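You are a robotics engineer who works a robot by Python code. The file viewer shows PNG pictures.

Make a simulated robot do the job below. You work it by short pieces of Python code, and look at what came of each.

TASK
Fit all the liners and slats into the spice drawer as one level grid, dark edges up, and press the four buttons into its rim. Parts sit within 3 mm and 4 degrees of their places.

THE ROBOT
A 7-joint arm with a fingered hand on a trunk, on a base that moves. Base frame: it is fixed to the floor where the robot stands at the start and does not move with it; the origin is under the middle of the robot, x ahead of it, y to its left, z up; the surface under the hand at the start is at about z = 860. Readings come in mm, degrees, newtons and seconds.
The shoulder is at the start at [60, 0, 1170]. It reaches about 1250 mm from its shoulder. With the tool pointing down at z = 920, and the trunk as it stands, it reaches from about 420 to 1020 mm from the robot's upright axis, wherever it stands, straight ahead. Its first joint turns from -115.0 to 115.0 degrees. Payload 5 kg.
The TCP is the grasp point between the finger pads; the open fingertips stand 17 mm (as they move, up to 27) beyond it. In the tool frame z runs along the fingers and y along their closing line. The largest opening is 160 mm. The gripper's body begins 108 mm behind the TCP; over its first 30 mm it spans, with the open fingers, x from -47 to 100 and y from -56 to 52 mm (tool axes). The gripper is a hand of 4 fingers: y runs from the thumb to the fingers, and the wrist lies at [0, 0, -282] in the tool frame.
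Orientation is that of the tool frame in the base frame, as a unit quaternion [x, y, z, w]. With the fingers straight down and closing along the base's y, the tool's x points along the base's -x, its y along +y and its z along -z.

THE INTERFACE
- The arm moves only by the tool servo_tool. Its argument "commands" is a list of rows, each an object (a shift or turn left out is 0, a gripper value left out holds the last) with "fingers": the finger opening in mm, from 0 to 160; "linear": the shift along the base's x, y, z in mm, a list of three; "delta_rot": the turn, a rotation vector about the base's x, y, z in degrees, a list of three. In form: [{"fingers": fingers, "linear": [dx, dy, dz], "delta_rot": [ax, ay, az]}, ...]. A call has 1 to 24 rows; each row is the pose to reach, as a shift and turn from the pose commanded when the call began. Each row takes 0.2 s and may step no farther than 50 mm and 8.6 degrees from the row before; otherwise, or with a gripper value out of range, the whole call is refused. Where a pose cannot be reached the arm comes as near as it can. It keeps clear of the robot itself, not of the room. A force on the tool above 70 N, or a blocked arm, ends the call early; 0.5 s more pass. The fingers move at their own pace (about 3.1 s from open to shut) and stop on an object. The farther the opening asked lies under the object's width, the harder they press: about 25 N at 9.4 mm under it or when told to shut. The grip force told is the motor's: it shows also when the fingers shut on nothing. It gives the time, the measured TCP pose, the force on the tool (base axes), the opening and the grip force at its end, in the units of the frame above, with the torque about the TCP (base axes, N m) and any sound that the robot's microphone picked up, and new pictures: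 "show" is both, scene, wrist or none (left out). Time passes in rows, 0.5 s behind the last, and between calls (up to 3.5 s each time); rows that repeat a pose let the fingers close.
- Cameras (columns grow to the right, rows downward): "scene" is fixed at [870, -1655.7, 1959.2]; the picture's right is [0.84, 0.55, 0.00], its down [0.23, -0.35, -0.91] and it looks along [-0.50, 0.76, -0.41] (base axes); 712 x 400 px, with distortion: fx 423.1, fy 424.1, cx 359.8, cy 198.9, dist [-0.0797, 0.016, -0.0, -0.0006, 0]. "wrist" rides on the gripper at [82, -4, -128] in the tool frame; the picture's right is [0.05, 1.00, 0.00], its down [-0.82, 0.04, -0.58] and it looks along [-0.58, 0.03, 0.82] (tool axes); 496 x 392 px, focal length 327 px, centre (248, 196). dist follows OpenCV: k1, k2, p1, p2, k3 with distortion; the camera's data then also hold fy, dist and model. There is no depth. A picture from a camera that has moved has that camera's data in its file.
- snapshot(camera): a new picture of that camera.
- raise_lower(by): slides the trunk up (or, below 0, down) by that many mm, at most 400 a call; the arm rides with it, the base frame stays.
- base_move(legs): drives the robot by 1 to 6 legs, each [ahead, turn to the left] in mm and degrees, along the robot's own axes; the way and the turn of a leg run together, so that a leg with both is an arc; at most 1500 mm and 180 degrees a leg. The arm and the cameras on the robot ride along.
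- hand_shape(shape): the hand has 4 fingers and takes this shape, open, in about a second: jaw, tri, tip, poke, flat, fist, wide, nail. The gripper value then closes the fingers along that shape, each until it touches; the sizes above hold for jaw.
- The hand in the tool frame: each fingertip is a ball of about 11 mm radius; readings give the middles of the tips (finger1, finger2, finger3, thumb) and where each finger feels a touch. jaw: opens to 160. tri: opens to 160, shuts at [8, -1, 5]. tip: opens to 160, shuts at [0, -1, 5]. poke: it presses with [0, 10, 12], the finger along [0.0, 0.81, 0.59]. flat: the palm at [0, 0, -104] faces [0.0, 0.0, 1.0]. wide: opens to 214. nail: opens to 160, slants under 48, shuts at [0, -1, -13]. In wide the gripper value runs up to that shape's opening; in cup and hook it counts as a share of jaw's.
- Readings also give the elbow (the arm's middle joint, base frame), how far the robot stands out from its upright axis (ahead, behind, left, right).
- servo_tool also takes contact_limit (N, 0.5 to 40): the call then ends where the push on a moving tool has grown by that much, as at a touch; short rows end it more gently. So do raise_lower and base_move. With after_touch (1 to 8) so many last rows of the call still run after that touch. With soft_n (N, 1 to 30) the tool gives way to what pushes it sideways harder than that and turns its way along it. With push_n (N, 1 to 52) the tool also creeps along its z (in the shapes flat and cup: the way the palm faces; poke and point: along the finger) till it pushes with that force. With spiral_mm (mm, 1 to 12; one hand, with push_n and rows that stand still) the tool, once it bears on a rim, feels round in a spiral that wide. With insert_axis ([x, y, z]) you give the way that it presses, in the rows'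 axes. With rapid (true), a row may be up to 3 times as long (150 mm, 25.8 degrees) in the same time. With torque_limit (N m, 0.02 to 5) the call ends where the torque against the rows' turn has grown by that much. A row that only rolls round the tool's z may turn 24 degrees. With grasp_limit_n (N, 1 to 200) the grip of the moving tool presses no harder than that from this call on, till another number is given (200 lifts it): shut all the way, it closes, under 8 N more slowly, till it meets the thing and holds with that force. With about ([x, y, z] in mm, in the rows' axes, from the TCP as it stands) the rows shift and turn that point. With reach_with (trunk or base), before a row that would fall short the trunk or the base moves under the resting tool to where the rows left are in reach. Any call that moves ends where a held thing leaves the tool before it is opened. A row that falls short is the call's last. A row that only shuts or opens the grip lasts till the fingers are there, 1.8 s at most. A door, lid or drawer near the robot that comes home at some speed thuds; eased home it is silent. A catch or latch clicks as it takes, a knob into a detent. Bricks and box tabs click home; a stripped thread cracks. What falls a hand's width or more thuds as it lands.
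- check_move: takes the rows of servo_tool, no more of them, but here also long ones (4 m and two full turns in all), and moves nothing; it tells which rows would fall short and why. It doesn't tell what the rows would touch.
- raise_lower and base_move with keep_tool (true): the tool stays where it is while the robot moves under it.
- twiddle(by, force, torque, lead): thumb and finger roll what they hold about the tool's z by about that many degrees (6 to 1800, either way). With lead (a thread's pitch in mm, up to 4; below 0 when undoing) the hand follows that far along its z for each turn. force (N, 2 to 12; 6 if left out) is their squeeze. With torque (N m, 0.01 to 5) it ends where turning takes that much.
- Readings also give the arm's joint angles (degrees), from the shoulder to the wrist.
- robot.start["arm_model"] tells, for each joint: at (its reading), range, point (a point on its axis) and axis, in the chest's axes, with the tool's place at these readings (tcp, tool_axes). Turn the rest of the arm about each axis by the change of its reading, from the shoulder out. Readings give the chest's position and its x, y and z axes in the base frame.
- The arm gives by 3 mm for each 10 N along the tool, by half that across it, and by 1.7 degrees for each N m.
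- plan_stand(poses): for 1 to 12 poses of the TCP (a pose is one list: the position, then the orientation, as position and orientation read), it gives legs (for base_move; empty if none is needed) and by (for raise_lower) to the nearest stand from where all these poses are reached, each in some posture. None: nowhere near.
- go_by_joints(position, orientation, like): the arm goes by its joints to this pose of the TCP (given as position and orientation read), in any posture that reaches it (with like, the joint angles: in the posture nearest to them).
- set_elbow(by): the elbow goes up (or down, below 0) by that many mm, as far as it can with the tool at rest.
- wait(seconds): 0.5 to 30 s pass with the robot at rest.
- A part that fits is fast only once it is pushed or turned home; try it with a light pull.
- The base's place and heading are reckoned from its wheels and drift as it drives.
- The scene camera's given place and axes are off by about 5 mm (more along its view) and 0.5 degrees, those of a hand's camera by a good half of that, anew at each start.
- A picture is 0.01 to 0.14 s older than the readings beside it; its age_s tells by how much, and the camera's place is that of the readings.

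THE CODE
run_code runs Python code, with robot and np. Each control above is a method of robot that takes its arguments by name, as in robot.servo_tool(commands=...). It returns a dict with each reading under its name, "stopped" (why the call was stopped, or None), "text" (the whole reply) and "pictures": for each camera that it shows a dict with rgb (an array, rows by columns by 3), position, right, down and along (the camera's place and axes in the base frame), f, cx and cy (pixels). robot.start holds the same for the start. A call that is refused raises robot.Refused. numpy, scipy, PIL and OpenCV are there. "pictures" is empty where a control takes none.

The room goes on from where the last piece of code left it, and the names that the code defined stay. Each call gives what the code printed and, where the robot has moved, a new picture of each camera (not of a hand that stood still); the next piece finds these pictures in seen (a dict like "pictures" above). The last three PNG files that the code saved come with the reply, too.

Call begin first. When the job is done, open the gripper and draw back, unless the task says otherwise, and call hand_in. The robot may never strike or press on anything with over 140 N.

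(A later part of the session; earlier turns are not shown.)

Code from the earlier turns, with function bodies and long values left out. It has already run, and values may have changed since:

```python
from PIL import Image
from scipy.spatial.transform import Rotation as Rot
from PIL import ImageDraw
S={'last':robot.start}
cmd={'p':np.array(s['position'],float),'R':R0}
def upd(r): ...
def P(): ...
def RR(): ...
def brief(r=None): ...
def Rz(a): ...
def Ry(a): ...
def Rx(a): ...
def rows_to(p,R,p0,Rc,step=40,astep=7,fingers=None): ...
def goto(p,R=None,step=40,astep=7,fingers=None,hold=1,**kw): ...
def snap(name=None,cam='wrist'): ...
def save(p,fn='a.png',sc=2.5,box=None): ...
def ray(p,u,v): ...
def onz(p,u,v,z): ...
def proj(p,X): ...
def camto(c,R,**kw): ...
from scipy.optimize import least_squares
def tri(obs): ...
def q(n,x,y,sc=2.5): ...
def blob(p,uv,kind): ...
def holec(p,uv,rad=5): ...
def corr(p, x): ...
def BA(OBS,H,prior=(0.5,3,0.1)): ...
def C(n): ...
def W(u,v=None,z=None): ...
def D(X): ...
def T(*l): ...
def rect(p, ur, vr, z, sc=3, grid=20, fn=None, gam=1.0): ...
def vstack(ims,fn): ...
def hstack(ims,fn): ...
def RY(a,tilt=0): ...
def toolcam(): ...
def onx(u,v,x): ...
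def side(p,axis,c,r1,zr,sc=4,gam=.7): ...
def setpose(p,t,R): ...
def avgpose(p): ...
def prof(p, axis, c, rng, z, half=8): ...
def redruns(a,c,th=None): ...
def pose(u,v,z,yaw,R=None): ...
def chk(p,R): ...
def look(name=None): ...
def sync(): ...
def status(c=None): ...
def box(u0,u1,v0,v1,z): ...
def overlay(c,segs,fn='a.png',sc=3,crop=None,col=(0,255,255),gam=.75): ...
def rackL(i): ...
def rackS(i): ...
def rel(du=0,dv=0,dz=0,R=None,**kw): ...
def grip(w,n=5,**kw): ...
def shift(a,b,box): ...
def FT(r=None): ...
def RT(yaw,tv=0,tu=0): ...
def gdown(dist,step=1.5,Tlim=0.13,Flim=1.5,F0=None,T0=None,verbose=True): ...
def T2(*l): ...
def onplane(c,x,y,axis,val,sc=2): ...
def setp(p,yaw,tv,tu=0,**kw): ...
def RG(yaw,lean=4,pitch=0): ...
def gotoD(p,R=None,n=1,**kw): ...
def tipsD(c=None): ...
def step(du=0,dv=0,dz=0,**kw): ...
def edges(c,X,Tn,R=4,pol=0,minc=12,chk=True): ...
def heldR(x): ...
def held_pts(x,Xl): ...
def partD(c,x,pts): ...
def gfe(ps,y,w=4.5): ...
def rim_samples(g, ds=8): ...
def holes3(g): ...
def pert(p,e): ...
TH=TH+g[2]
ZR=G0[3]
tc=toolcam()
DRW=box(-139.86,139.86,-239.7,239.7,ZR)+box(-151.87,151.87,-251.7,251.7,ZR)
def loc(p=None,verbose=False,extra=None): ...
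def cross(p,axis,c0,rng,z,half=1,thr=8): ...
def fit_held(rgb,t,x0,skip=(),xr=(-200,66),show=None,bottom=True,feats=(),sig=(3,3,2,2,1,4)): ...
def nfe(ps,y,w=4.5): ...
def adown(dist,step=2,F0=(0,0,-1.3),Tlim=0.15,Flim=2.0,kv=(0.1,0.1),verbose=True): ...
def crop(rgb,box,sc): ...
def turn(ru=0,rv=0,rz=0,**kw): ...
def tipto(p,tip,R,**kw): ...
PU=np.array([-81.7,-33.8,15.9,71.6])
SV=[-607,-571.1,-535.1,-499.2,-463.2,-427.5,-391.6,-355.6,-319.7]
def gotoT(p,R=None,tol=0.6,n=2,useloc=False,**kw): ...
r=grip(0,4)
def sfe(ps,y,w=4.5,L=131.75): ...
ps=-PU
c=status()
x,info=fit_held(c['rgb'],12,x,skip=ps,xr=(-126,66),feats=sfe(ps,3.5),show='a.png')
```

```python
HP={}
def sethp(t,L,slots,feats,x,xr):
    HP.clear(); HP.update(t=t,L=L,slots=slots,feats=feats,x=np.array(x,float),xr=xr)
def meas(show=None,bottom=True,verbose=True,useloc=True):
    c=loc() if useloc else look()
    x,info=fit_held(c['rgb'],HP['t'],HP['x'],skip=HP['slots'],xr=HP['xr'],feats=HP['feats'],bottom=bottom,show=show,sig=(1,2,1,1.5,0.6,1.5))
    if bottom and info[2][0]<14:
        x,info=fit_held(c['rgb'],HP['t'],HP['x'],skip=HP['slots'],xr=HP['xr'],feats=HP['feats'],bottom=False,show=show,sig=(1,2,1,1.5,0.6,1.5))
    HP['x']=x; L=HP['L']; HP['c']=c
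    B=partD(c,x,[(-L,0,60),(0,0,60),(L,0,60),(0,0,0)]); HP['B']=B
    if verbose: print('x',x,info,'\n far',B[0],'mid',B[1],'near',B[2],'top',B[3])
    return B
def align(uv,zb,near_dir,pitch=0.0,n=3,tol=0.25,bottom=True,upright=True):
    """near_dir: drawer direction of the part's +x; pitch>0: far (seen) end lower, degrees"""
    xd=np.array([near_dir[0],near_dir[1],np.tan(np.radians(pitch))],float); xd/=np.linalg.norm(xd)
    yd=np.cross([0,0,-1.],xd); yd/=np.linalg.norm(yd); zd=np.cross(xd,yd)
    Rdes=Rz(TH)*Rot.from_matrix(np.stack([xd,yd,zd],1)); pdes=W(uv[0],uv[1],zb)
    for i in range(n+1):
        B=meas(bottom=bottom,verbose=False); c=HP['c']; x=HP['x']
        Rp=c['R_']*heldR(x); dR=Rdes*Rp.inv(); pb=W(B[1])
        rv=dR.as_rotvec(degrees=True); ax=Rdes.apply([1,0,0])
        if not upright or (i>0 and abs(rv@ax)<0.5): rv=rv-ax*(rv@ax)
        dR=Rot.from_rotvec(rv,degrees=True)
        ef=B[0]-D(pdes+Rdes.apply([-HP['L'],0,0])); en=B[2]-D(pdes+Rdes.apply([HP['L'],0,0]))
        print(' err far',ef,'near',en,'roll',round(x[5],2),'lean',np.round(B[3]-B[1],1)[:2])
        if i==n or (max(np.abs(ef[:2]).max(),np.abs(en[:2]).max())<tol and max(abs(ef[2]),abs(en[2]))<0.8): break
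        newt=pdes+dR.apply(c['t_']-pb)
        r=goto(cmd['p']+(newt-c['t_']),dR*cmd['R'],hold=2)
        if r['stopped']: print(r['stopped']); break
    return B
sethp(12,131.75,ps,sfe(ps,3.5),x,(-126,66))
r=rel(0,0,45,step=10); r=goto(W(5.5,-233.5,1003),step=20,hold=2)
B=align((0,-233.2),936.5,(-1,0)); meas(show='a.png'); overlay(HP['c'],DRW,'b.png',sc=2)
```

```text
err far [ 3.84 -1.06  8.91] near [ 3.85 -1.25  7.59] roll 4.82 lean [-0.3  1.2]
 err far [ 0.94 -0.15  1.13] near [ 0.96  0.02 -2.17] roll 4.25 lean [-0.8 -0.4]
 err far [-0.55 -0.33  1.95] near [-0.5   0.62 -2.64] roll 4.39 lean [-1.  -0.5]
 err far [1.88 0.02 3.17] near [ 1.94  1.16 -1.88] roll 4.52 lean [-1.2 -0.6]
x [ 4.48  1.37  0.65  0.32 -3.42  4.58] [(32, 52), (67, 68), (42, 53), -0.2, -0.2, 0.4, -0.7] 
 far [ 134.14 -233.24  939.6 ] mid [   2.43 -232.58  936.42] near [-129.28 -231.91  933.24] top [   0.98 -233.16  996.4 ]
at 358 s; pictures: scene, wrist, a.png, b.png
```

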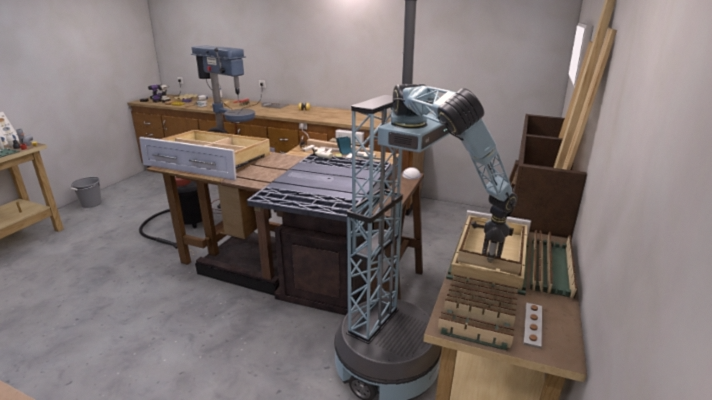

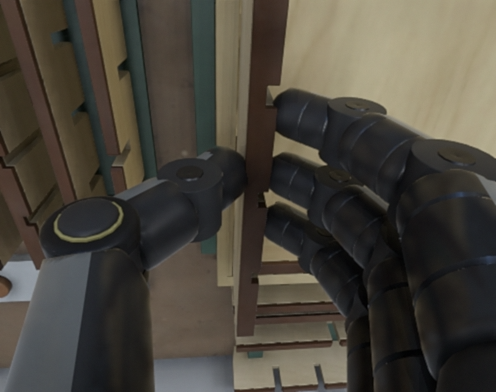

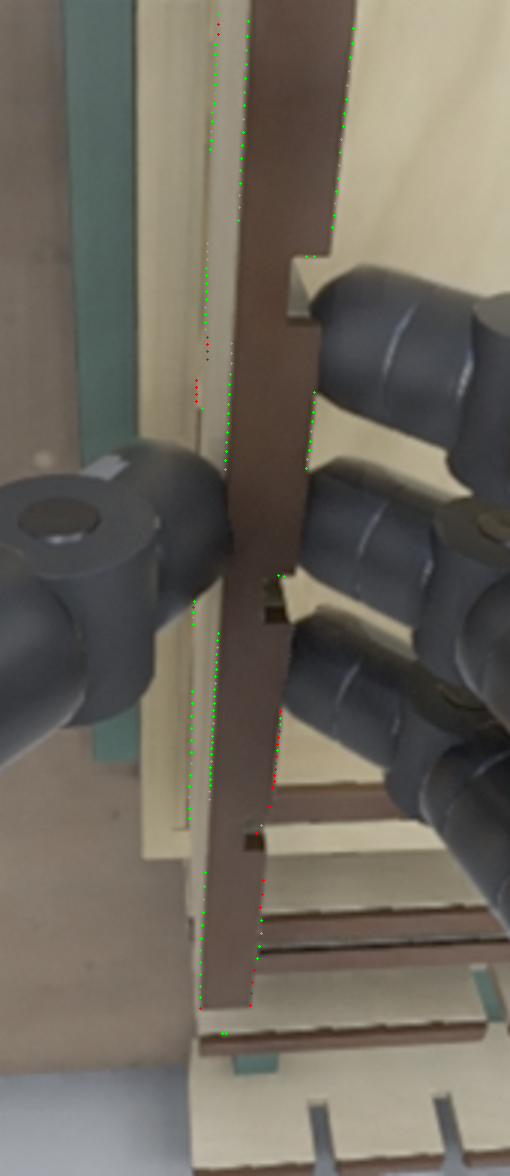

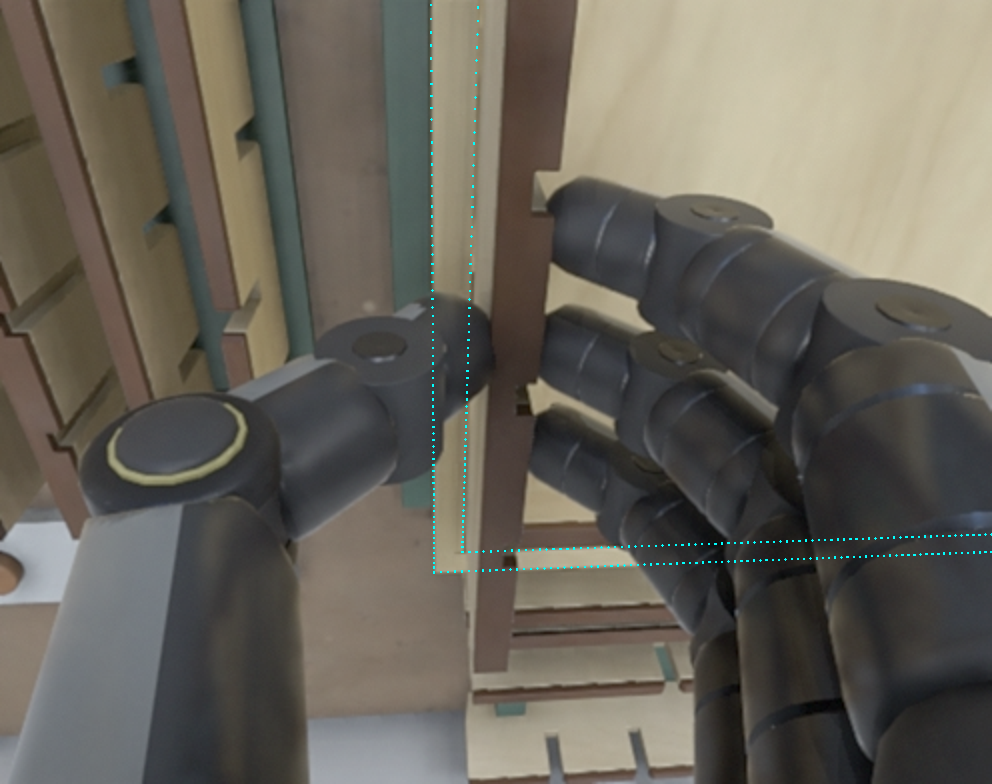

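```python
def fit_held(rgb,t,x0,skip=(),xr=(-200,66),show=None,bottom=True,feats=(),sig=(3,3,2,2,1,4),Rs=(7,4,2.5,2),gate=99):
    c=dict(tc); c['rgb']=rgb; x=np.array(x0,float); x0=x.copy(); sig=np.array(sig,float)
    if not bottom: sig[5]=0.01
    if not len(feats): sig[[0,2,4]]=0.05
    xs=np.concatenate([np.arange(xr[0],-60,4.),np.arange(-60,xr[1],1.5)])
    ok=np.ones(len(xs),bool)
    for s_ in skip: ok&=np.abs(xs-s_)>8
    xs=xs[ok]; one=np.ones(len(xs))
    G=[(np.stack([xs,one*t/2,0*one],1),[0,1,0],[1,0,0],0,1),(np.stack([xs,-one*t/2,2.5*one],1),[0,-1,0],[1,0,0],1,1),(np.stack([xs,-one*t/2,60*one],1),[0,-1,0],[1,0,0],0,1)]
    for f,dr,y in feats: G.append((np.array([[f,y-.5,0],[f,y+.5,0]]),[dr,0,0],[0,1,0],0,3))
    for it,R in enumerate(Rs):
        L=[];M=[];Nn=[];Wt=[];gi=[]
        for i,(Xl,o,tn,pol,w) in enumerate(G):
            if i==2 and (it==0 or not bottom): continue
            if i>2 and it==0: continue
            Rr=heldR(x); m,n,st=edges(c,held_pts(x,Xl),(Rr.apply(o),Rr.apply(tn)),R=(Rs[0] if (i==2 and it==1) else R),pol=pol,minc=6,chk=i<3)
            if i==2:
                tl=proj(c,held_pts(x,Xl*[1,1,0])); A=np.polyfit(tl[:,1],tl[:,0],1); st[np.polyval(A,m[:,1])-m[:,0]<2.5]=0
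            if i>2: st[np.abs(((proj(c,held_pts(x0,Xl))-m)*n).sum(1))>gate]=0
            k=st>0; L.append(Xl[k]);M.append(m[k]);Nn.append(n[k]);gi+= [i]*k.sum();Wt+=[w]*k.sum()
        L,M,Nn=map(np.concatenate,(L,M,Nn)); gi=np.array(gi);Wt=np.array(Wt)
        s2=sig.copy()
        if it==0: s2[[0,2,4,5]]=0.02
        def raw(z): return ((proj(c,held_pts(z,L))-M)*Nn).sum(1)
        def res(z):
            r1=raw(z)/0.5; return np.concatenate([np.sign(r1)*np.sqrt(np.log1p(r1**2))*0.35*Wt,(z-x0)/s2])
        x=least_squares(res,x).x
    rr=raw(x)
    info=[(int((np.abs(rr[gi==i])<0.7).sum()),int((gi==i).sum())) for i in range(3)]+[round(float(rr[gi==i].mean()),1) if (gi==i).any() else None for i in range(3,len(G))]
    if show:
        sc=3; im=Image.fromarray((255*(rgb/255.)**.75).astype(np.uint8)).resize((496*sc,392*sc),Image.BICUBIC); d=ImageDraw.Draw(im)
        for m,r_ in zip((M+.5)*sc-.5,rr): d.ellipse([m[0]-1,m[1]-1,m[0]+1,m[1]+1],fill=(0,255,0) if abs(r_)<.7 else (255,0,0))
        im.crop((170*sc,0,340*sc,392*sc)).save(show)
    return x,info
def meas(show=None,bottom=False,verbose=True,useloc=True):
    c=loc() if useloc else look()
    x,info=fit_held(c['rgb'],HP['t'],HP['x0'],skip=HP['slots'],xr=HP['xr'],feats=HP['feats'],bottom=bottom,show=show,sig=(.3,1,.3,1,0.3,0.7),Rs=(4,2,1.5),gate=1.8)
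    HP['x']=x; L=HP['L']; HP['c']=c; HP['info']=info
    B=partD(c,x,[(-L,0,60),(0,0,60),(L,0,60),(0,0,0)]); HP['B']=B
    if verbose: print('x',x,info,'\n far',B[0],'mid',B[1],'near',B[2],'top',B[3])
    return B
HP['x0']=np.array([5.9,1.3,-1.62,0.22,-0.31,4.85]); print(FT())
B=meas(); B=align((0,-233.2),936.5,(-1,0),bottom=False); meas(show='a.png',bottom=True)
```

```text
(array([ 0.08, -0.19, -1.12]), array([ 0.  ,  0.02, -0.04]))
x [ 5.69  1.26 -1.52 -0.06 -0.22  4.85] [(42, 50), (68, 68), (0, 0), 0.0, -0.2, 0.1, None] 
 far [ 129.62 -232.9   934.45] mid [  -2.06 -233.17  938.62] near [-133.74 -233.44  942.79] top [  -0.16 -233.47  998.59]
 err far [-2.12  0.31 -2.03] near [-1.99 -0.24  6.26] roll 4.85 lean [ 1.9 -0.3]
 err far [-0.25  0.52 -0.48] near [-0.25  0.28  0.36] roll 4.85 lean [0.2 0.2]
 err far [-0.07  0.45 -0.56] near [-0.07  0.21  0.3 ] roll 4.85 lean [0.2 0.2]
 err far [-1.29 -0.15 -0.12] near [-1.28 -0.68  0.56] roll 4.85 lean [0.2 0.1]
x [ 5.72  1.16 -1.49 -0.06 -0.15  4.23] [(34, 50), (68, 68), (38, 48), 0.1, -0.2, 0.2, -0.2] 
 far [ 130.46 -232.8   936.39] mid [  -1.29 -232.97  936.71] near [-133.04 -233.13  937.03] top [  -1.15 -233.48  996.7 ]
at 360 s; pictures: scene, wrist, a.png
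```

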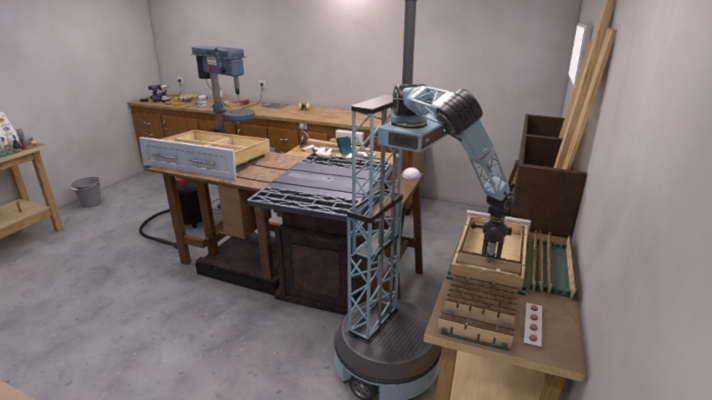

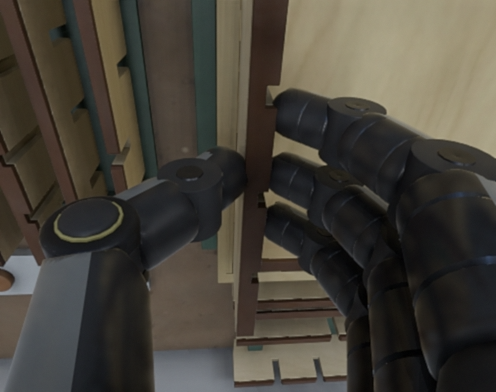

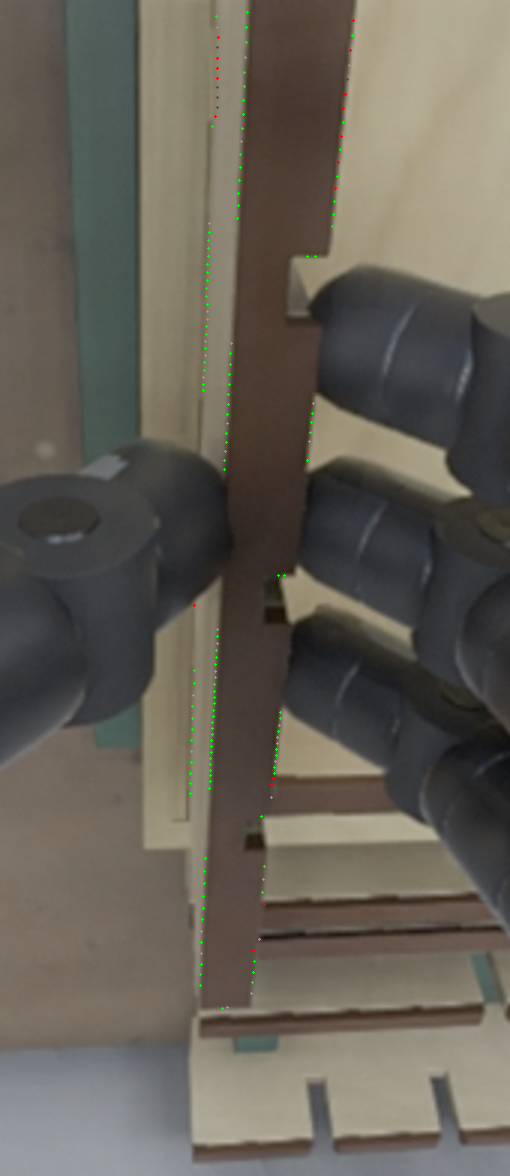

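```python
r=rel(1,0,-2,hold=2); B=meas()
F0=(0,0,-1.1)
ok=adown(9,step=1.5,F0=F0,Tlim=0.09,Flim=1.2); B=meas()
```

```text
x [ 5.7   1.17 -1.53 -0.06 -0.5   4.85] [(36, 51), (68, 68), (0, 0), -0.3, -0.3, 0.3, 0.4] 
 far [ 133.08 -234.08  935.86] mid [   1.33 -234.57  934.58] near [-130.41 -235.07  933.3 ] top [   0.75 -234.28  994.58]
 z 991.1 dF [ 0.08 -0.41 -0.01] T [0.05 0.   0.01] w 9.1 
 z 989.0 dF [-0.33  0.73 -0.28] T [ 0.    0.   -0.03] w 9.1 
 z 987.6 dF [ 0.01  0.1  -0.06] T [0.   0.01 0.01] w 9.1 
 z 985.2 dF [ 0.03  0.3  -0.34] T [-0.02  0.   -0.03] w 9.1 
 z 984.7 dF [-0.08 -0.03 -0.12] T [ 0.01 -0.   -0.01] w 9.1 
 z 983.6 dF [ 0.47 -0.74 -0.32] T [-0.01 -0.01 -0.07] w 9.2 
x [ 5.72  1.17 -1.53  0.11 -0.3   4.85] [(41, 50), (68, 68), (0, 0), -0.0, -0.2, 0.1, None] 
 far [ 132.63 -233.24  926.09] mid [   0.88 -233.07  925.2 ] near [-130.86 -232.91  924.3 ] top [   0.48 -232.72  985.19]
at 365 s; pictures: scene, wrist
```

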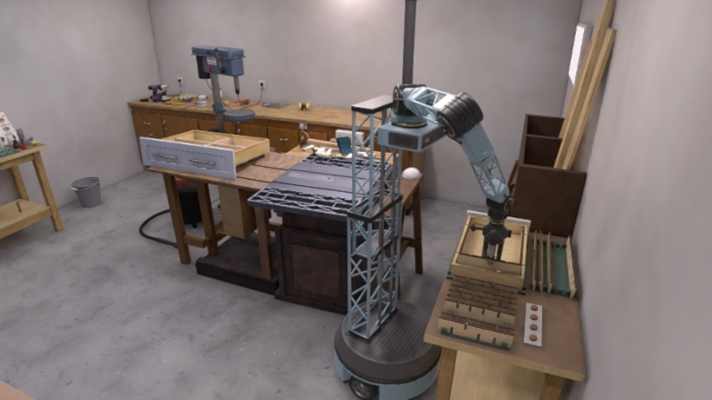

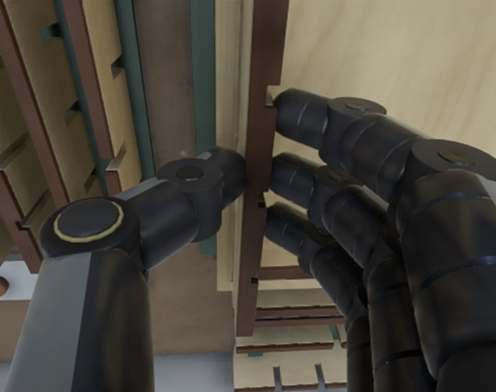

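```python
ok=adown(30,step=3,F0=F0,Tlim=0.12,Flim=2); B=meas()
if ok:
    ok=adown(4,step=1.5,F0=F0,Tlim=0.12,Flim=1.5); print(tipsD(loc()))
    r=grip(15,4); print(r['text'][-300:]); step(0,0,30); c=loc(); overlay(c,DRW,sc=2)
```

```text
z 981.3 dF [-0.63 -0.03 -0.03] T [ 0.01 -0.02 -0.03] w 9.2 
 z 978.8 dF [-0.13 -0.1  -0.35] T [ 0.04 -0.03 -0.02] w 9.2 
 z 975.8 dF [-0.08  0.07 -0.5 ] T [-0.04  0.03 -0.01] w 9.2 
 z 972.7 dF [-0.09  0.91 -0.32] T [ 0.01 -0.   -0.05] w 9.2 
 z 968.4 dF [-0.64 -0.3   0.01] T [-0.03  0.03  0.  ] w 9.2 
 z 965.9 dF [-0.01  0.73 -0.24] T [ 0.    0.01 -0.02] w 9.2 
 z 962.4 dF [-0.56  0.4  -0.12] T [-0.01  0.01  0.01] w 9.2 
 z 960.0 dF [-0.34  0.21  0.28] T [ 0.01 -0.   -0.05] w 9.2 
 z 956.7 dF [-0.03  0.86  0.07] T [-0.01  0.02 -0.03] w 9.2 
 z 954.3 dF [-0.14  0.14  0.26] T [-0.02  0.   -0.02] w 9.2 
x [ 5.68  1.12 -1.54  0.01 -0.5   4.85] [(8, 52), (69, 69), (0, 0), -0.4, -0.3, 0.2, 0.5] 
 far [ 131.93 -233.68  897.65] mid [   0.18 -233.74  896.3 ] near [-131.56 -233.8   894.94] top [  -0.43 -233.4   956.29]
 z 952.7 dF [ 0.06 -0.15  0.21] T [ 0.01 -0.03 -0.03] w 9.2 
 z 951.7 dF [-0.48  0.14  4.14] T [-0.06 -0.01 -0.04] w 9.2 
[[ -23.85 -220.15  947.39]
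 [   6.25 -220.33  947.33]
 [  36.25 -220.58  946.95]
 [   6.26 -249.5   947.06]]
.8]
joints allow a turn about the tool's z of: [170.0, -210.0]
trunk travel left (down, up): [-943.0, 47.0]
robot x, y, heading: [1.3, -2.6, 0.1]
stands out: [579.0, 310.0, 350.0, 451.0]
chest position: [-0.5, 0.0, 1587.7]
chest axes: [[1.0, 0.0, -0.0001], [0.0, 1.0, 0.0001], [0.0001, -0.0001, 1.0]]
-> [   6.79 -234.98  977.1 ] F [-0.31  0.31  0.52] T [ 0.05 -0.01  0.02] w 16.4
at 376 s; pictures: scene, wrist, a.png
```

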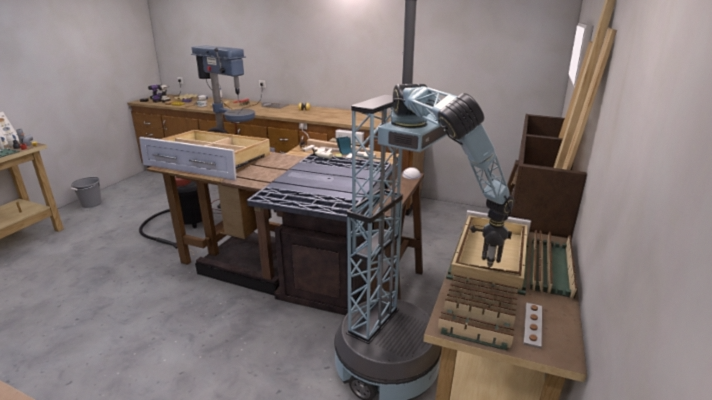

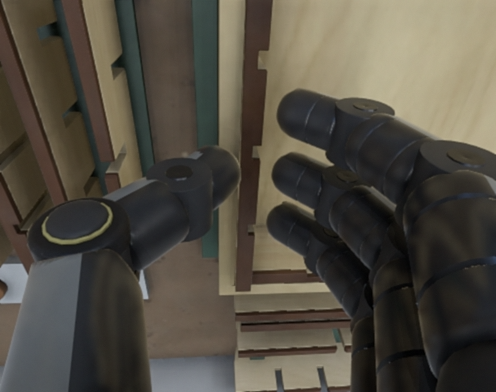

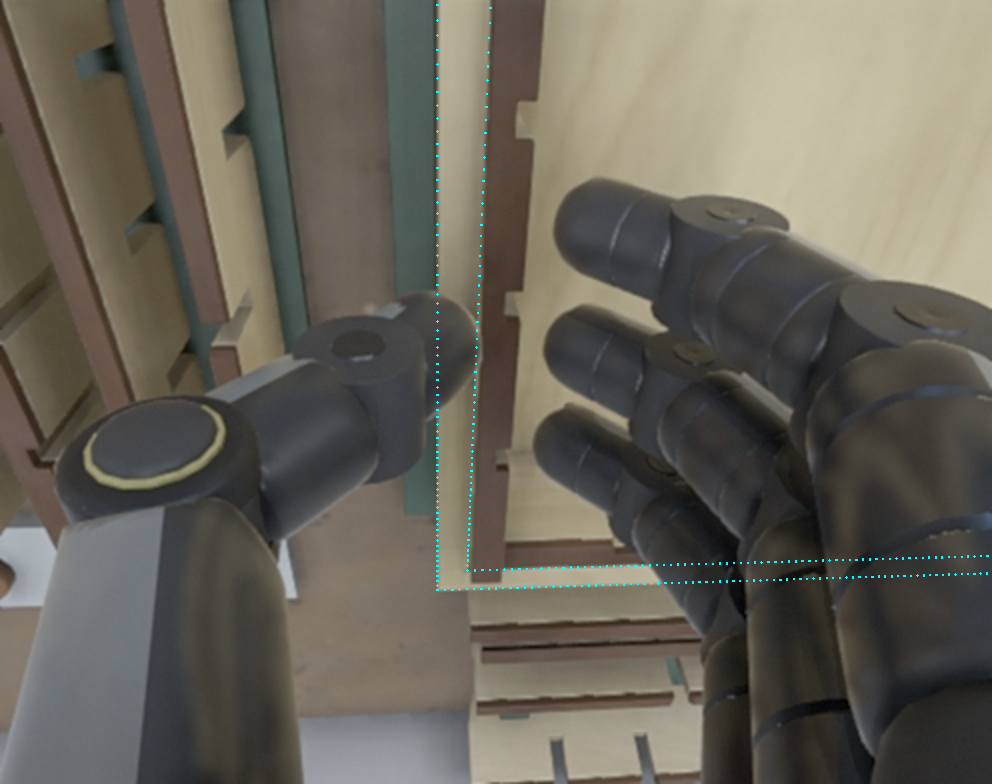

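```python
print(onplane(c,486,581,'u',131.75),onplane(c,527,101,'u',-33.8-4.5),onplane(c,513,291,'u',15.9-4.5),onplane(c,503,450,'u',71.6-4.5))
r=goto(W(0,-170,1010),RY(-90,0),fingers=160,hold=8); c=loc(verbose=True); status(c); side(c,'u',-227.3,(-150,150),(860,965),sc=4).save('a.png')
```

```text
[ 131.75 -233.26  944.08] [ -38.3  -229.74  932.47] [  11.4  -230.3   937.09] [  67.1  -230.31  941.97]
loc [ 0.92  0.44 -0.89] [ 0.01 -0.02 -0.  ] 97 1
D [   0.39 -172.91 1011.27] cmdD [   0. -170. 1010.] yaw,rx,ry [-90.05   0.16   0.29] F [-0.12 -1.1   0.3 ] T [-0.02 -0.01  0.  ] w 160.1 g 0.1 stop None {'mean force': [0.23, -0.14, 0.13]}
at 381 s; pictures: scene, wrist, a.png
```

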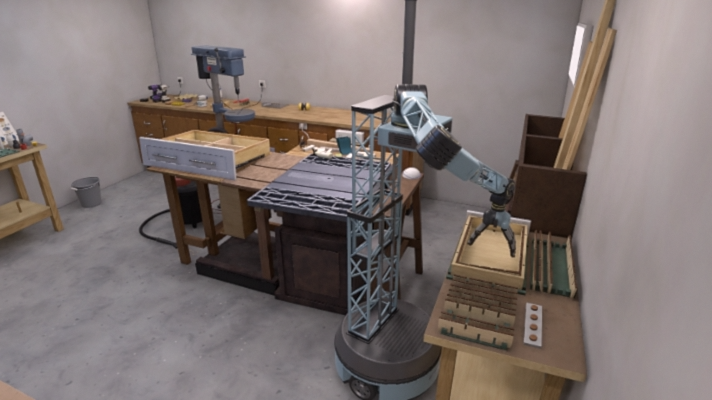

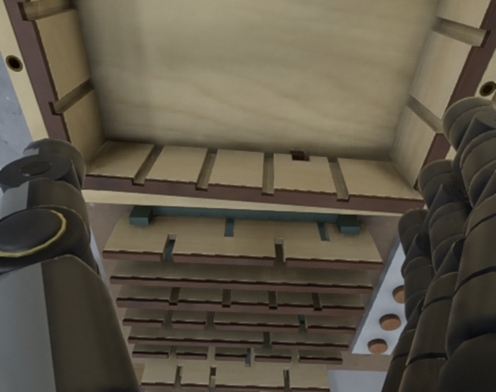

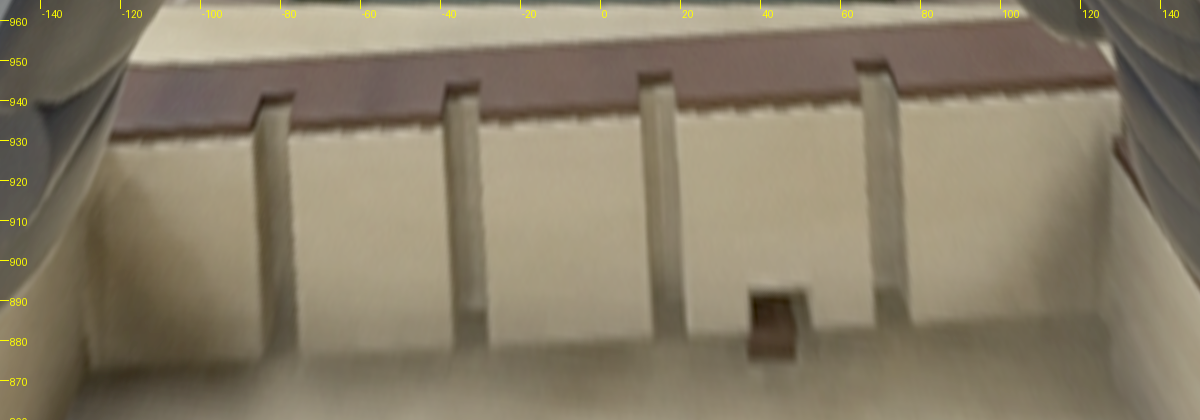

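```python
def press(u,v,yaw,ztop,Fmax=10,zmin=ZR+10.5-5,lean=-12,verbose=True,up=30):
    R=RG(yaw,lean); tip=np.array([0,25.8,6.0])
    r=tipto([u,v,ztop+10.5+22],tip,R,fingers=30,hold=2)
    while abs(S['last']['grip_width']-30)>2.5: r=grip(30,4)
    c=loc(); e=W(u,v,ztop+32.5)-(c['t_']+c['R_'].apply(tip)); r=goto(cmd['p']+e+[0,0,-18])
    z=ztop+10.5+4
    while z>zmin:
        r=rel(0,0,-2,hold=2); z-=2; F,Tq=FT()
        if verbose: print(' zc',round(z-10.5,1),'z',round(D(P()+RR().apply(tip))[2]-10.5,1),'F',F,[None if t is None else np.round(t) for t in r.get('touch',[])])
        if F[2]>Fmax or r['stopped']: break
    c=loc(); print('tips',tipsD(c)[:3,2]-10.5)
    if up: rel(0,0,up)
r=goto(W(60,-230,1010),RG(0,-12),fingers=30,hold=6)
press(85,-233.3,0,944)
c=loc(); overlay(c,DRW,sc=2)
```

```text
zc 946.0 z 946.3 F [-0.05 -0.07  0.61] [None, None, array([-37.,  23.,  18.]), None]
 zc 944.0 z 943.1 F [-0.01 -0.06 -0.25] []
 zc 942.0 z 941.2 F [ 0.06 -0.06  0.22] []
 zc 940.0 z 940.5 F [-0.06  0.61  0.25] []
 zc 938.0 z 938.2 F [ 0.27 -0.03 -0.23] []
 zc 936.0 z 936.3 F [0.01 0.12 0.11] []
 zc 934.0 z 934.2 F [ 0.01 -0.02  0.  ] []
 zc 932.0 z 933.7 F [-0.38  0.13  1.97] [None, array([-2., 23., 19.]), array([-35.,  23.,  19.]), None]
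 zc 930.0 z 932.9 F [-0.3   1.    7.28] [array([27., 23., 18.]), array([-5., 23., 18.]), array([-34.,  23.,  18.]), None]
 zc 928.0 z 932.7 F [-1.78  0.82 11.55] [array([31., 22., 18.]), array([ 0., 23., 18.]), array([-30.,  23.,  18.]), None]
tips [932.43 932.17 932.64]
at 395 s; pictures: scene, wrist, a.png
```

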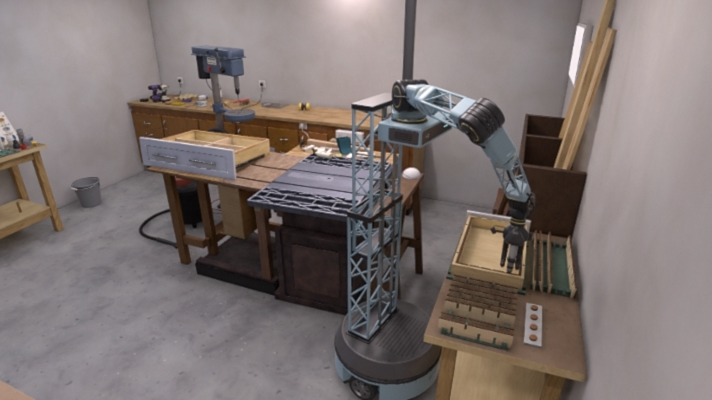

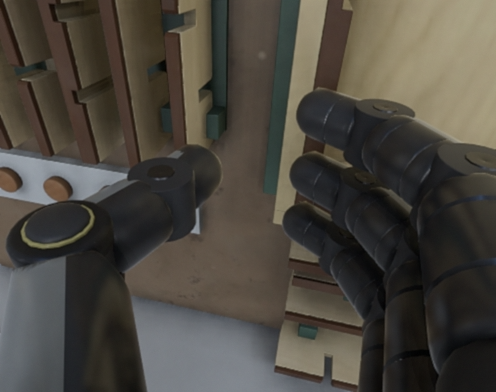

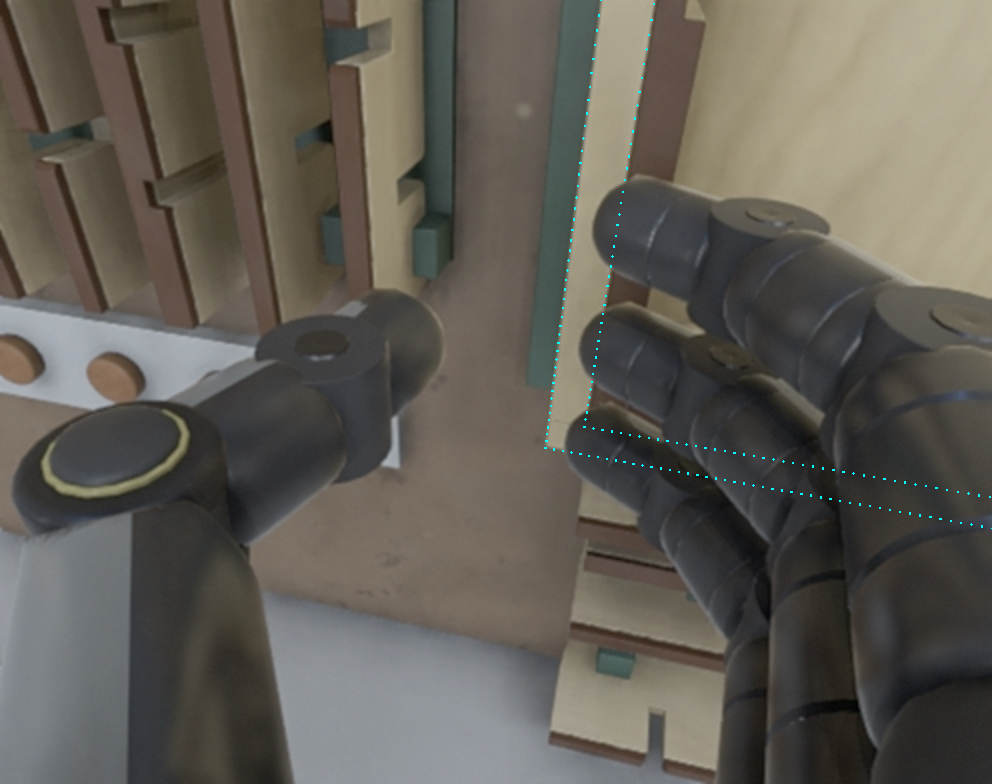

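```python
def pickS(i,yaw,u0,t,slots_x,yf,w=4.5,v0=None,op=None,zt=923.5):
    v0=SV[i] if v0 is None else v0; op=op or t+3
    R=RG(yaw,4)
    r=goto(W(u0,v0,1000),R,fingers=op,hold=2)
    while abs(S['last']['grip_width']-op)>2.5: r=grip(op,4)
    r=gotoT([u0,v0,952],R); c=status(); print(S['last']['joint angles'],S['last']['elbow'])
    step(0,0,-19,step=4,contact_limit=5); step(0,0,-5,step=2,contact_limit=7); step(0,0,zt-928,step=1.5,contact_limit=7)
    return finish_pick(yaw,t,slots_x,yf,w)
def finish_pick(yaw,t,slots_x,yf,w=4.5,L=131.75,ctr=0):
    r=grip(0,4); c=status(); print(r.get('touch'))
    xt=D(c['t_']); xdir=Rz(-TH).apply(c['R_'].apply([1,0,0])); k=0 if L<200 else 1
    x0=[(ctr-xt[k])*np.sign(xdir[k]),1.0,xt[2]-926,0,0,4.3]
    fe=([(-L,-1,0)] if L<200 else [])+[(p_+w,-1,yf) for p_ in slots_x['top'] if -178<p_<55]
    sk=list(slots_x['top'])+list(slots_x.get('bot',[])); xr=(-min(L-6,200),66)
    x,info=fit_held(c['rgb'],t,x0,skip=sk,xr=xr,feats=fe,sig=(1,3,0.7,2,0.12,3),Rs=(6,3,2),gate=5); print('rack',x,info); print(partD(c,x,[(-L,0,0),(0,0,0),(L,0,0),(0,0,60)]))
    step(0,0,10,step=3); step(0,0,25,step=5); c=look()
    x,info=fit_held(c['rgb'],t,x,skip=sk,xr=xr,feats=fe,sig=(.3,2,.4,2,0.4,3),Rs=(6,3,2),gate=3,show='a.png'); print('lifted',x,info)
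    HP.clear(); HP.update(t=t,L=L,slots=sk,feats=fe,x=x.copy(),x0=x.copy(),xr=xr)
pickS(6,0,-5,12,{'top':PU},3.5)
```

```text
D [  -5.08 -392.69  952.75] cmdD [  -5.  -391.6  952. ] yaw,rx,ry [ 0.19  3.82 -0.01] F [-0.73 -0.06  0.1 ] T [-0.01 -0.03  0.02] w 15.3 g 0.1 stop None {}
[58.9, 85.8, 33.8, 102.9, -95.9, 32.3, -58.4] [338.5, -416.9, 1615.8]
-> [  -7.29 -393.08  933.9 ] F [ 0.39 -0.18  0.01] T [ 0.    0.01 -0.01] w 15.3 
-> [  -6.09 -392.19  927.4 ] F [0.21 0.09 1.27] T [ 0.01 -0.03 -0.02] w 14.2 
-> [  -7.84 -391.23  927.2 ] F [-0.35  1.8   2.5 ] T [ 0.02 -0.05 -0.02] w 15.2 stopped in row 4: the force on the tool changed by as much as was asked; the commanded pose now lies on the row's line, as far along as the tool got
D [  -6.76 -392.25  925.53] cmdD [  -7.84 -391.23  927.2 ] yaw,rx,ry [0.24 3.78 0.03] F [0.29 0.45 0.8 ] T [0.05 0.03 0.  ] w 9.2 g 25.1 stop None {'mean force': [-0.23, 0.66, 1.01], 'touch': [[31.0, 6.5, 4.2], [1.2, 5.1, 5.1], [-29.9, 5.4, 6.1], [0.8, -5.3, 4.1]]}
[[31.0, 6.5, 4.2], [1.2, 5.1, 5.1], [-29.9, 5.4, 6.1], [0.8, -5.3, 4.1]]
rack [-6.9   0.19 -0.3   0.2   0.05  3.58] [(30, 33), (68, 69), (53, 56), 0.6, -0.5, -0.3, 0.2]
[[ 131.89 -391.98  925.69]
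 [   0.14 -392.05  925.85]
 [-131.61 -392.12  926.  ]
 [   0.06 -391.85  865.85]]
-> [  -7.43 -392.23  936.9 ] F [ 0.23  0.18 -1.  ] T [ 0.04  0.02 -0.02] w 8.9 
-> [  -5.8  -391.23  961.  ] F [-0.25  0.57 -1.07] T [0.   0.01 0.  ] w 8.9 
lifted [-6.94  0.25 -0.46  0.22 -0.21  4.56] [(40, 44), (69, 71), (53, 55), 0.1, -0.3, -0.7, 1.0]
at 407 s; pictures: scene, wrist, a.png
```

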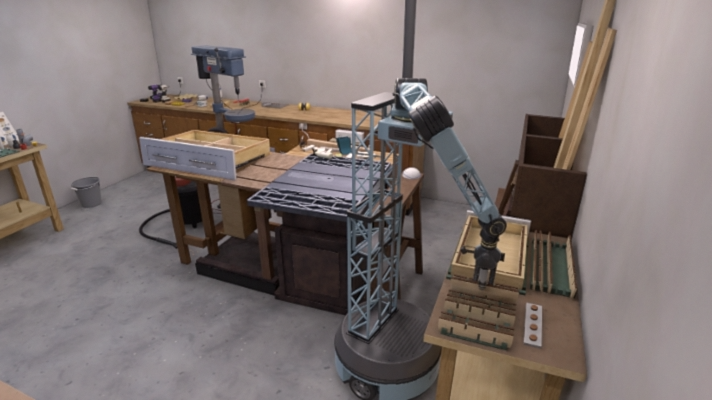

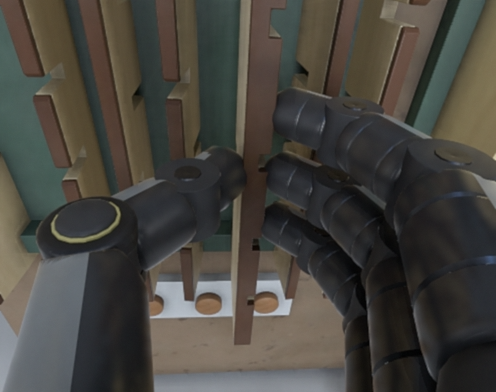

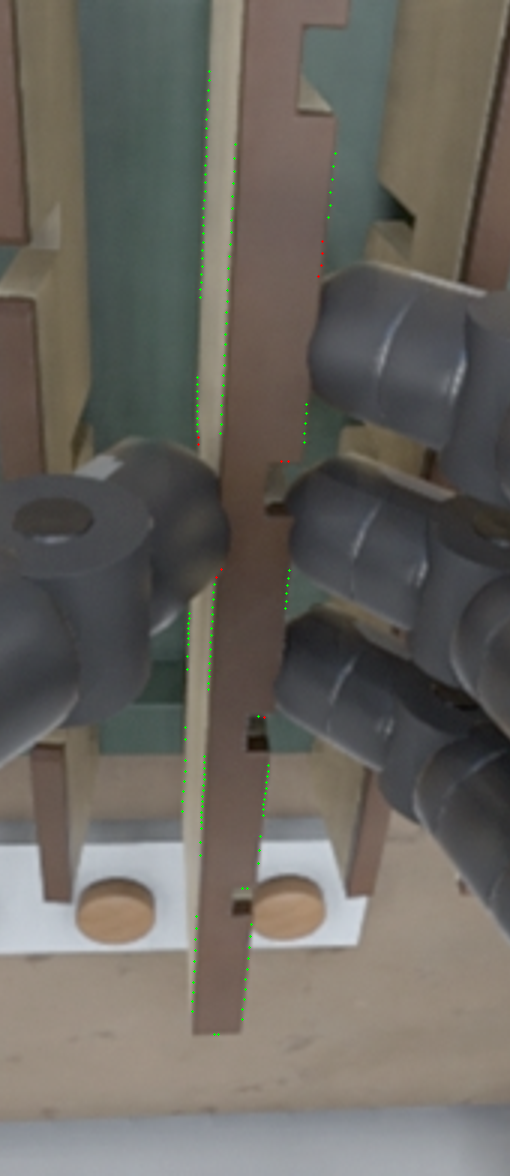

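```python
r=rel(0,0,70,step=10); r=goto(W(0,-20,1030),step=25); print(r['joint angles'],r['elbow'],r["joints allow a turn about the tool's z of"])
for a in(-60,-120,-180):
    r=goto(W(0,-20,1030),RG(a,4.5),astep=5,hold=0)
print(r['joint angles'],r['elbow'],r["joints allow a turn about the tool's z of"])
r=goto(W(7,215,1030),step=25); r=goto(W(7,232,1003),step=10,hold=2); print(r['joint angles'],r['elbow'])
B=meas(); B=align((0,233.4),936.5,(1,0),bottom=False,n=2,tol=.35); meas(show='a.png',bottom=True); overlay(HP['c'],DRW,'b.png',sc=2)
```

```text
[36.0, 90.5, 48.0, 124.4, -117.0, 53.1, -4.8] [482.0, -268.8, 1582.2] [70.0, -240.0]
[40.9, 104.2, 57.2, 124.0, -122.2, 77.0, 171.2] [446.2, -289.6, 1469.4] [0.0, -360.0]
[38.4, 105.7, 58.3, 123.2, -122.3, 78.4, 172.8] [455.3, -266.2, 1460.3]
x [-6.84  0.22 -0.39  0.04 -0.14  4.56] [(21, 39), (65, 65), (0, 0), 0.8, -0.3, -0.2, 0.3] 
 far [-137.85    3.79  968.84] mid [ -6.1    3.62 968.62] near [125.65   3.45 968.4 ] top [  -6.      3.45 1028.62]
 err far [  -6.1  -229.63   32.32] near [  -6.1  -229.94   31.93] roll 4.56 lean [ 0.1 -0.2]
 err far [  -6.13 -229.58   32.32] near [  -6.13 -229.89   31.93] roll 4.56 lean [ 0.1 -0.2]
 err far [  -6.13 -229.68   32.37] near [  -6.14 -230.     31.91] roll 4.56 lean [ 0.1 -0.2]
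x [-6.84  0.22 -0.39  0.04 -0.14  4.25] [(21, 39), (69, 69), (47, 62), 0.8, -0.3, -0.2, 0.3] 
 far [-137.86    3.4   968.83] mid [ -6.11   3.24 968.63] near [125.64   3.07 968.43] top [  -6.02    3.4  1028.63]
at 424 s; pictures: scene, wrist, a.png, b.png
```

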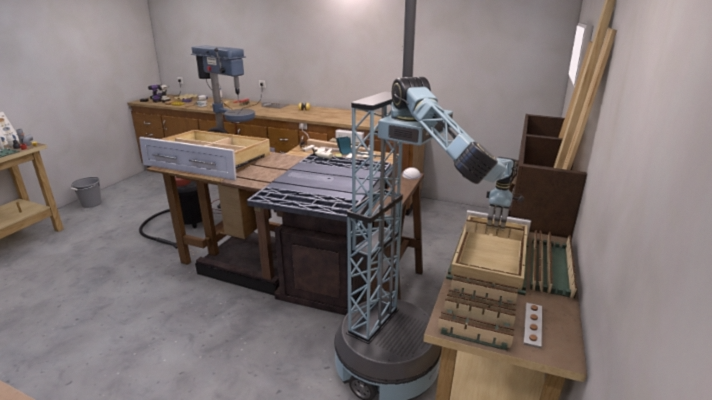

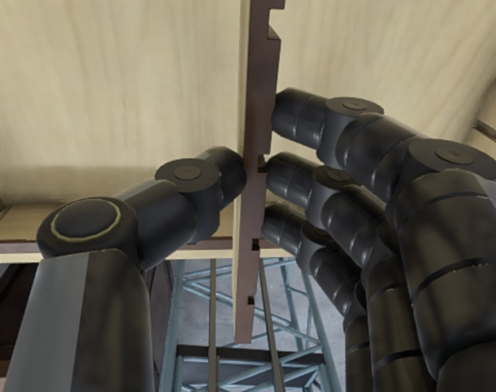

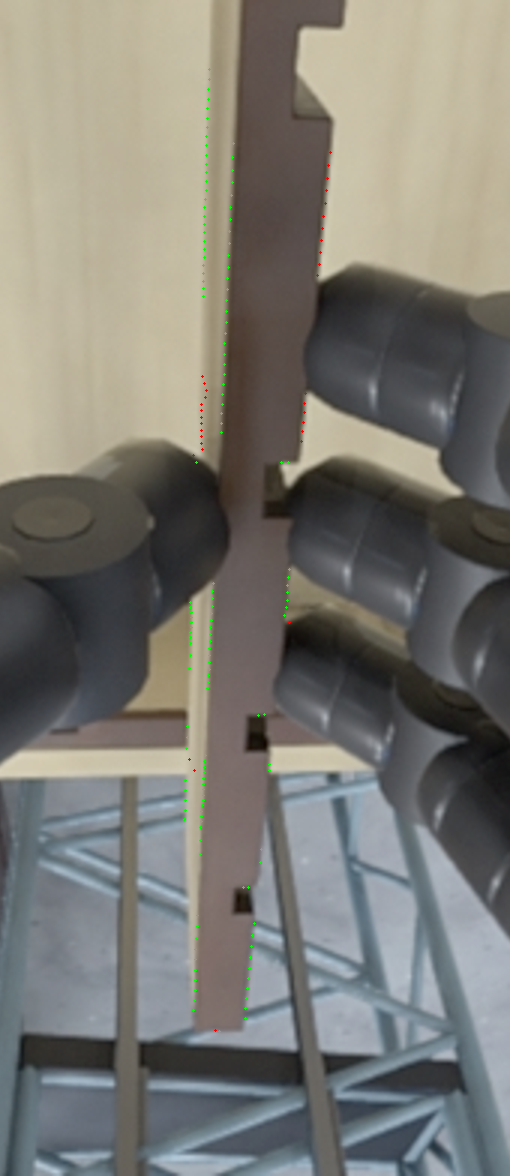

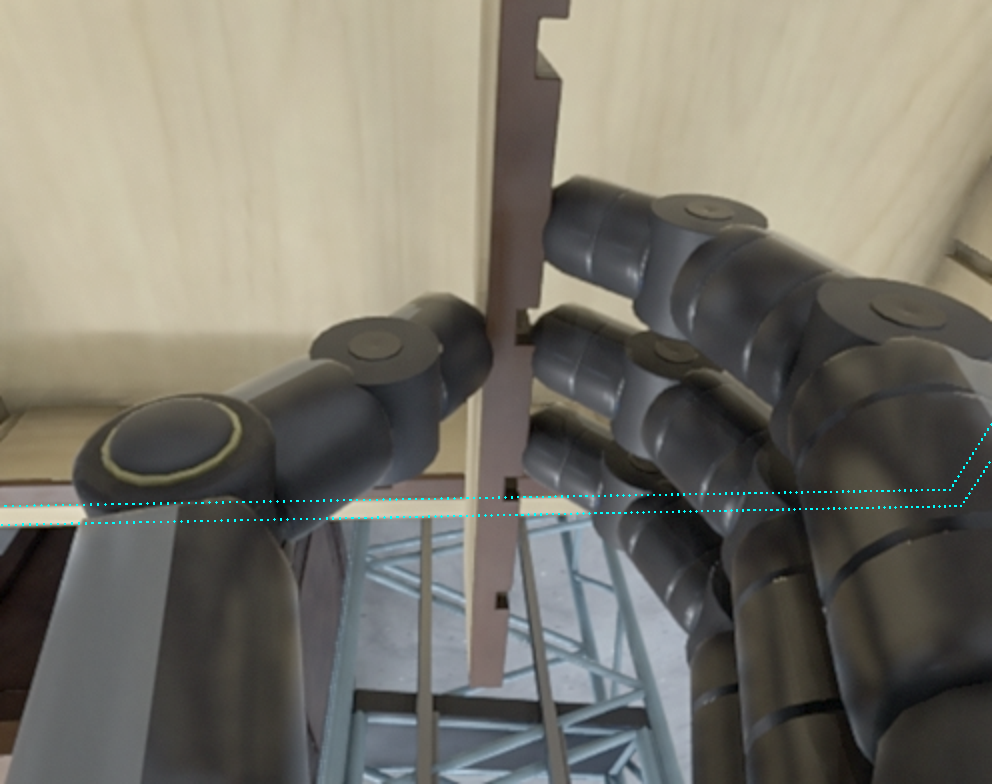

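```python
print(S['last']['text'])
print(robot.check_move(commands=[{'linear':[0,0,0]}])['text']); print(cmd['p'])
```

```text
t: 424.2
position: [467.1, 151.2, 1028.8]
orientation: [0.994, 0.098, 0.004, 0.038]
contact_force: [0.6, 0.3, -1.3]
ft_torque: [-0.01, 0.0, 0.02]
grip_width: 9.1
grasp_force: 25.5
shape: jaw
fingertips: [[30.8, 12.9, 5.7], [-0.5, 13.4, 6.0], [-30.0, 12.1, 6.2], [0.4, -16.7, 2.5]]
touch: [[30.4, 5.3, 4.4], [0.5, 5.1, 4.6], [-30.0, 5.3, 4.8], [0.1, -7.2, 3.2]]
joint angles: [38.4, 105.7, 58.3, 123.2, -122.3, 78.4, 172.8]
elbow: [455.3, -266.2, 1460.3]
out of reach, approached as far as the arm can: row 1 (row 1: the arm would meet the robot's body; short by 38.0 mm and 0.0 degrees)
joints allow a turn about the tool's z of: [0.0, -360.0]
trunk travel left (down, up): [-970.0, 20.0]
robot x, y, heading: [1.3, -2.6, 0.1]
stands out: [570.0, 310.0, 350.0, 352.0]
chest position: [0.9, -0.4, 1614.6]
chest axes: [[1.0, 0.0, -0.0001], [0.0, 1.0, 0.0], [0.0001, 0.0, 1.0]]
every row is in reach
fingertips at the last pose, as now bent (base frame): [[498.0, 146.0, 1024.0], [468.0, 140.0, 1024.0], [439.0, 134.0, 1024.0], [463.0, 168.0, 1025.0]]
[349.6  829.5  938.78]
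at 424 s; pictures: scene, wrist
```

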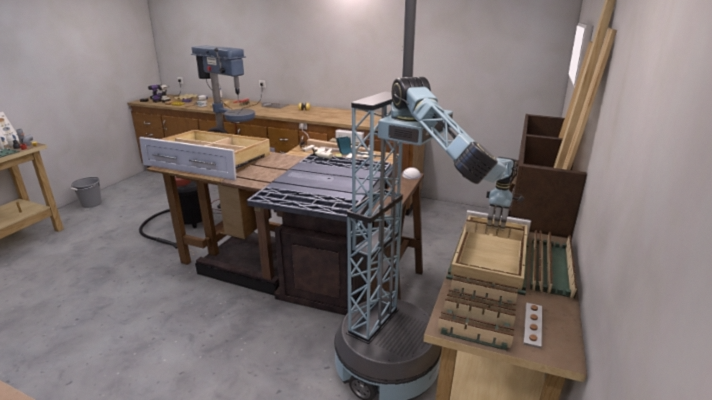

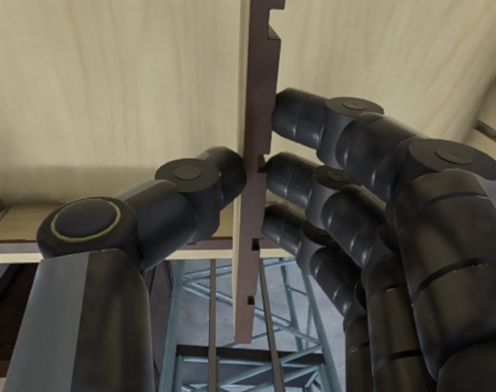

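```python
_goto0=goto
def goto(p,R=None,step=40,astep=7,fingers=None,hold=1,**kw):
    if R is None: R=cmd['R']
    while True:
        d,rv,n=rows_to(p,R,cmd['p'],cmd['R'],step,astep)
        m=min(n,24-hold); rows=[]
        for i in list(range(1,m+1))+([m]*hold if m==n else []):
            row={'linear':(d*i/n).tolist(),'delta_rot':(rv*i/n).tolist()}
            if fingers is not None: row['fingers']=fingers
            rows.append(row)
        r=upd(robot.servo_tool(commands=rows,**kw))
        if 'out of reach' in r['text']:
            cmd['p']=P();cmd['R']=RR(); raise RuntimeError([l for l in r['text'].split('\n') if 'reach' in l or 'joint' in l])
        if r['stopped']:
            if 'left the tool' in r['stopped'] or 'contact_limit' not in kw:
                cmd['p']=P();cmd['R']=RR(); raise RuntimeError(r['stopped'])
            cmd['p']=P(); return r
        cmd['p']=cmd['p']+d*m/n; cmd['R']=Rot.from_rotvec(rv*m/n,degrees=True)*cmd['R']
        if m==n: return r
def posture(): r=S['last']; print(r['joint angles'],r['elbow'],r.get("joints allow a turn about the tool's z of"),'chest',r['chest position'][2])
cmd['p']=P(); cmd['R']=RR()
r=goto(W(40,0,1040),RG(-120,4.5),astep=5,step=20); posture()
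r=upd(robot.set_elbow(by=250)); posture()
r=upd(robot.raise_lower(by=-380,keep_tool=True)); posture(); print(r['stopped'],D(P())); sync()
```

```text
[32.0, 93.7, 52.6, 122.1, -119.9, 63.5, 118.7] [496.0, -234.9, 1555.9] [60.0, -360.0] chest 1615.0
[-7.9, 66.7, 13.2, 122.3, -130.0, 18.9, 162.7] [529.0, 73.4, 1772.1] None chest 1614.8
[-77.3, 34.5, -67.1, 133.2, -129.9, -39.1, 172.5] [163.1, 278.3, 1636.7] None chest 1234.7
None [  39.79    2.76 1040.8 ]
at 438 s; pictures: scene, wrist
```

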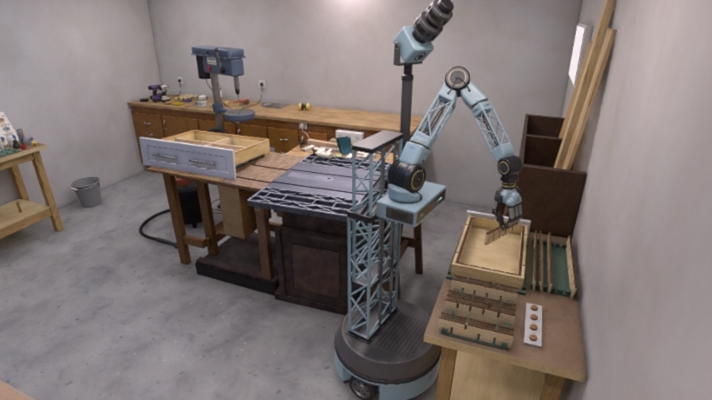

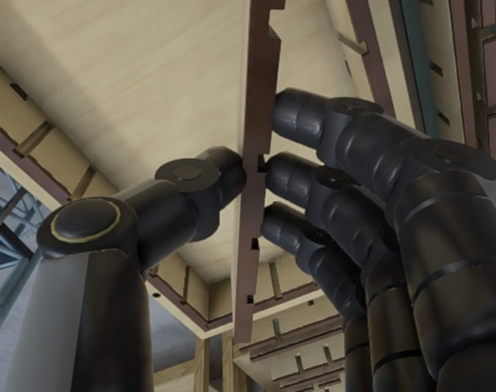

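```python
def chkpath(poses):
    rows=[]
    for p,yaw in poses:
        rows.append({'linear':(W(p)-cmd['p']).tolist(),'delta_rot':[0,0,yaw]})
    print(robot.check_move(commands=rows)['text'])
chkpath([([40,0,1040],100),([40,0,1040],200),([40,0,1040],300),([7,215,1030],300),([7,233,960],300)])
```

```text
every row is in reach
fingertips at the last pose, as now bent (base frame): [[459.0, 369.0, 955.0], [429.0, 364.0, 955.0], [400.0, 358.0, 955.0], [424.0, 392.0, 956.0]]
at 438 s; pictures: scene, wrist
```

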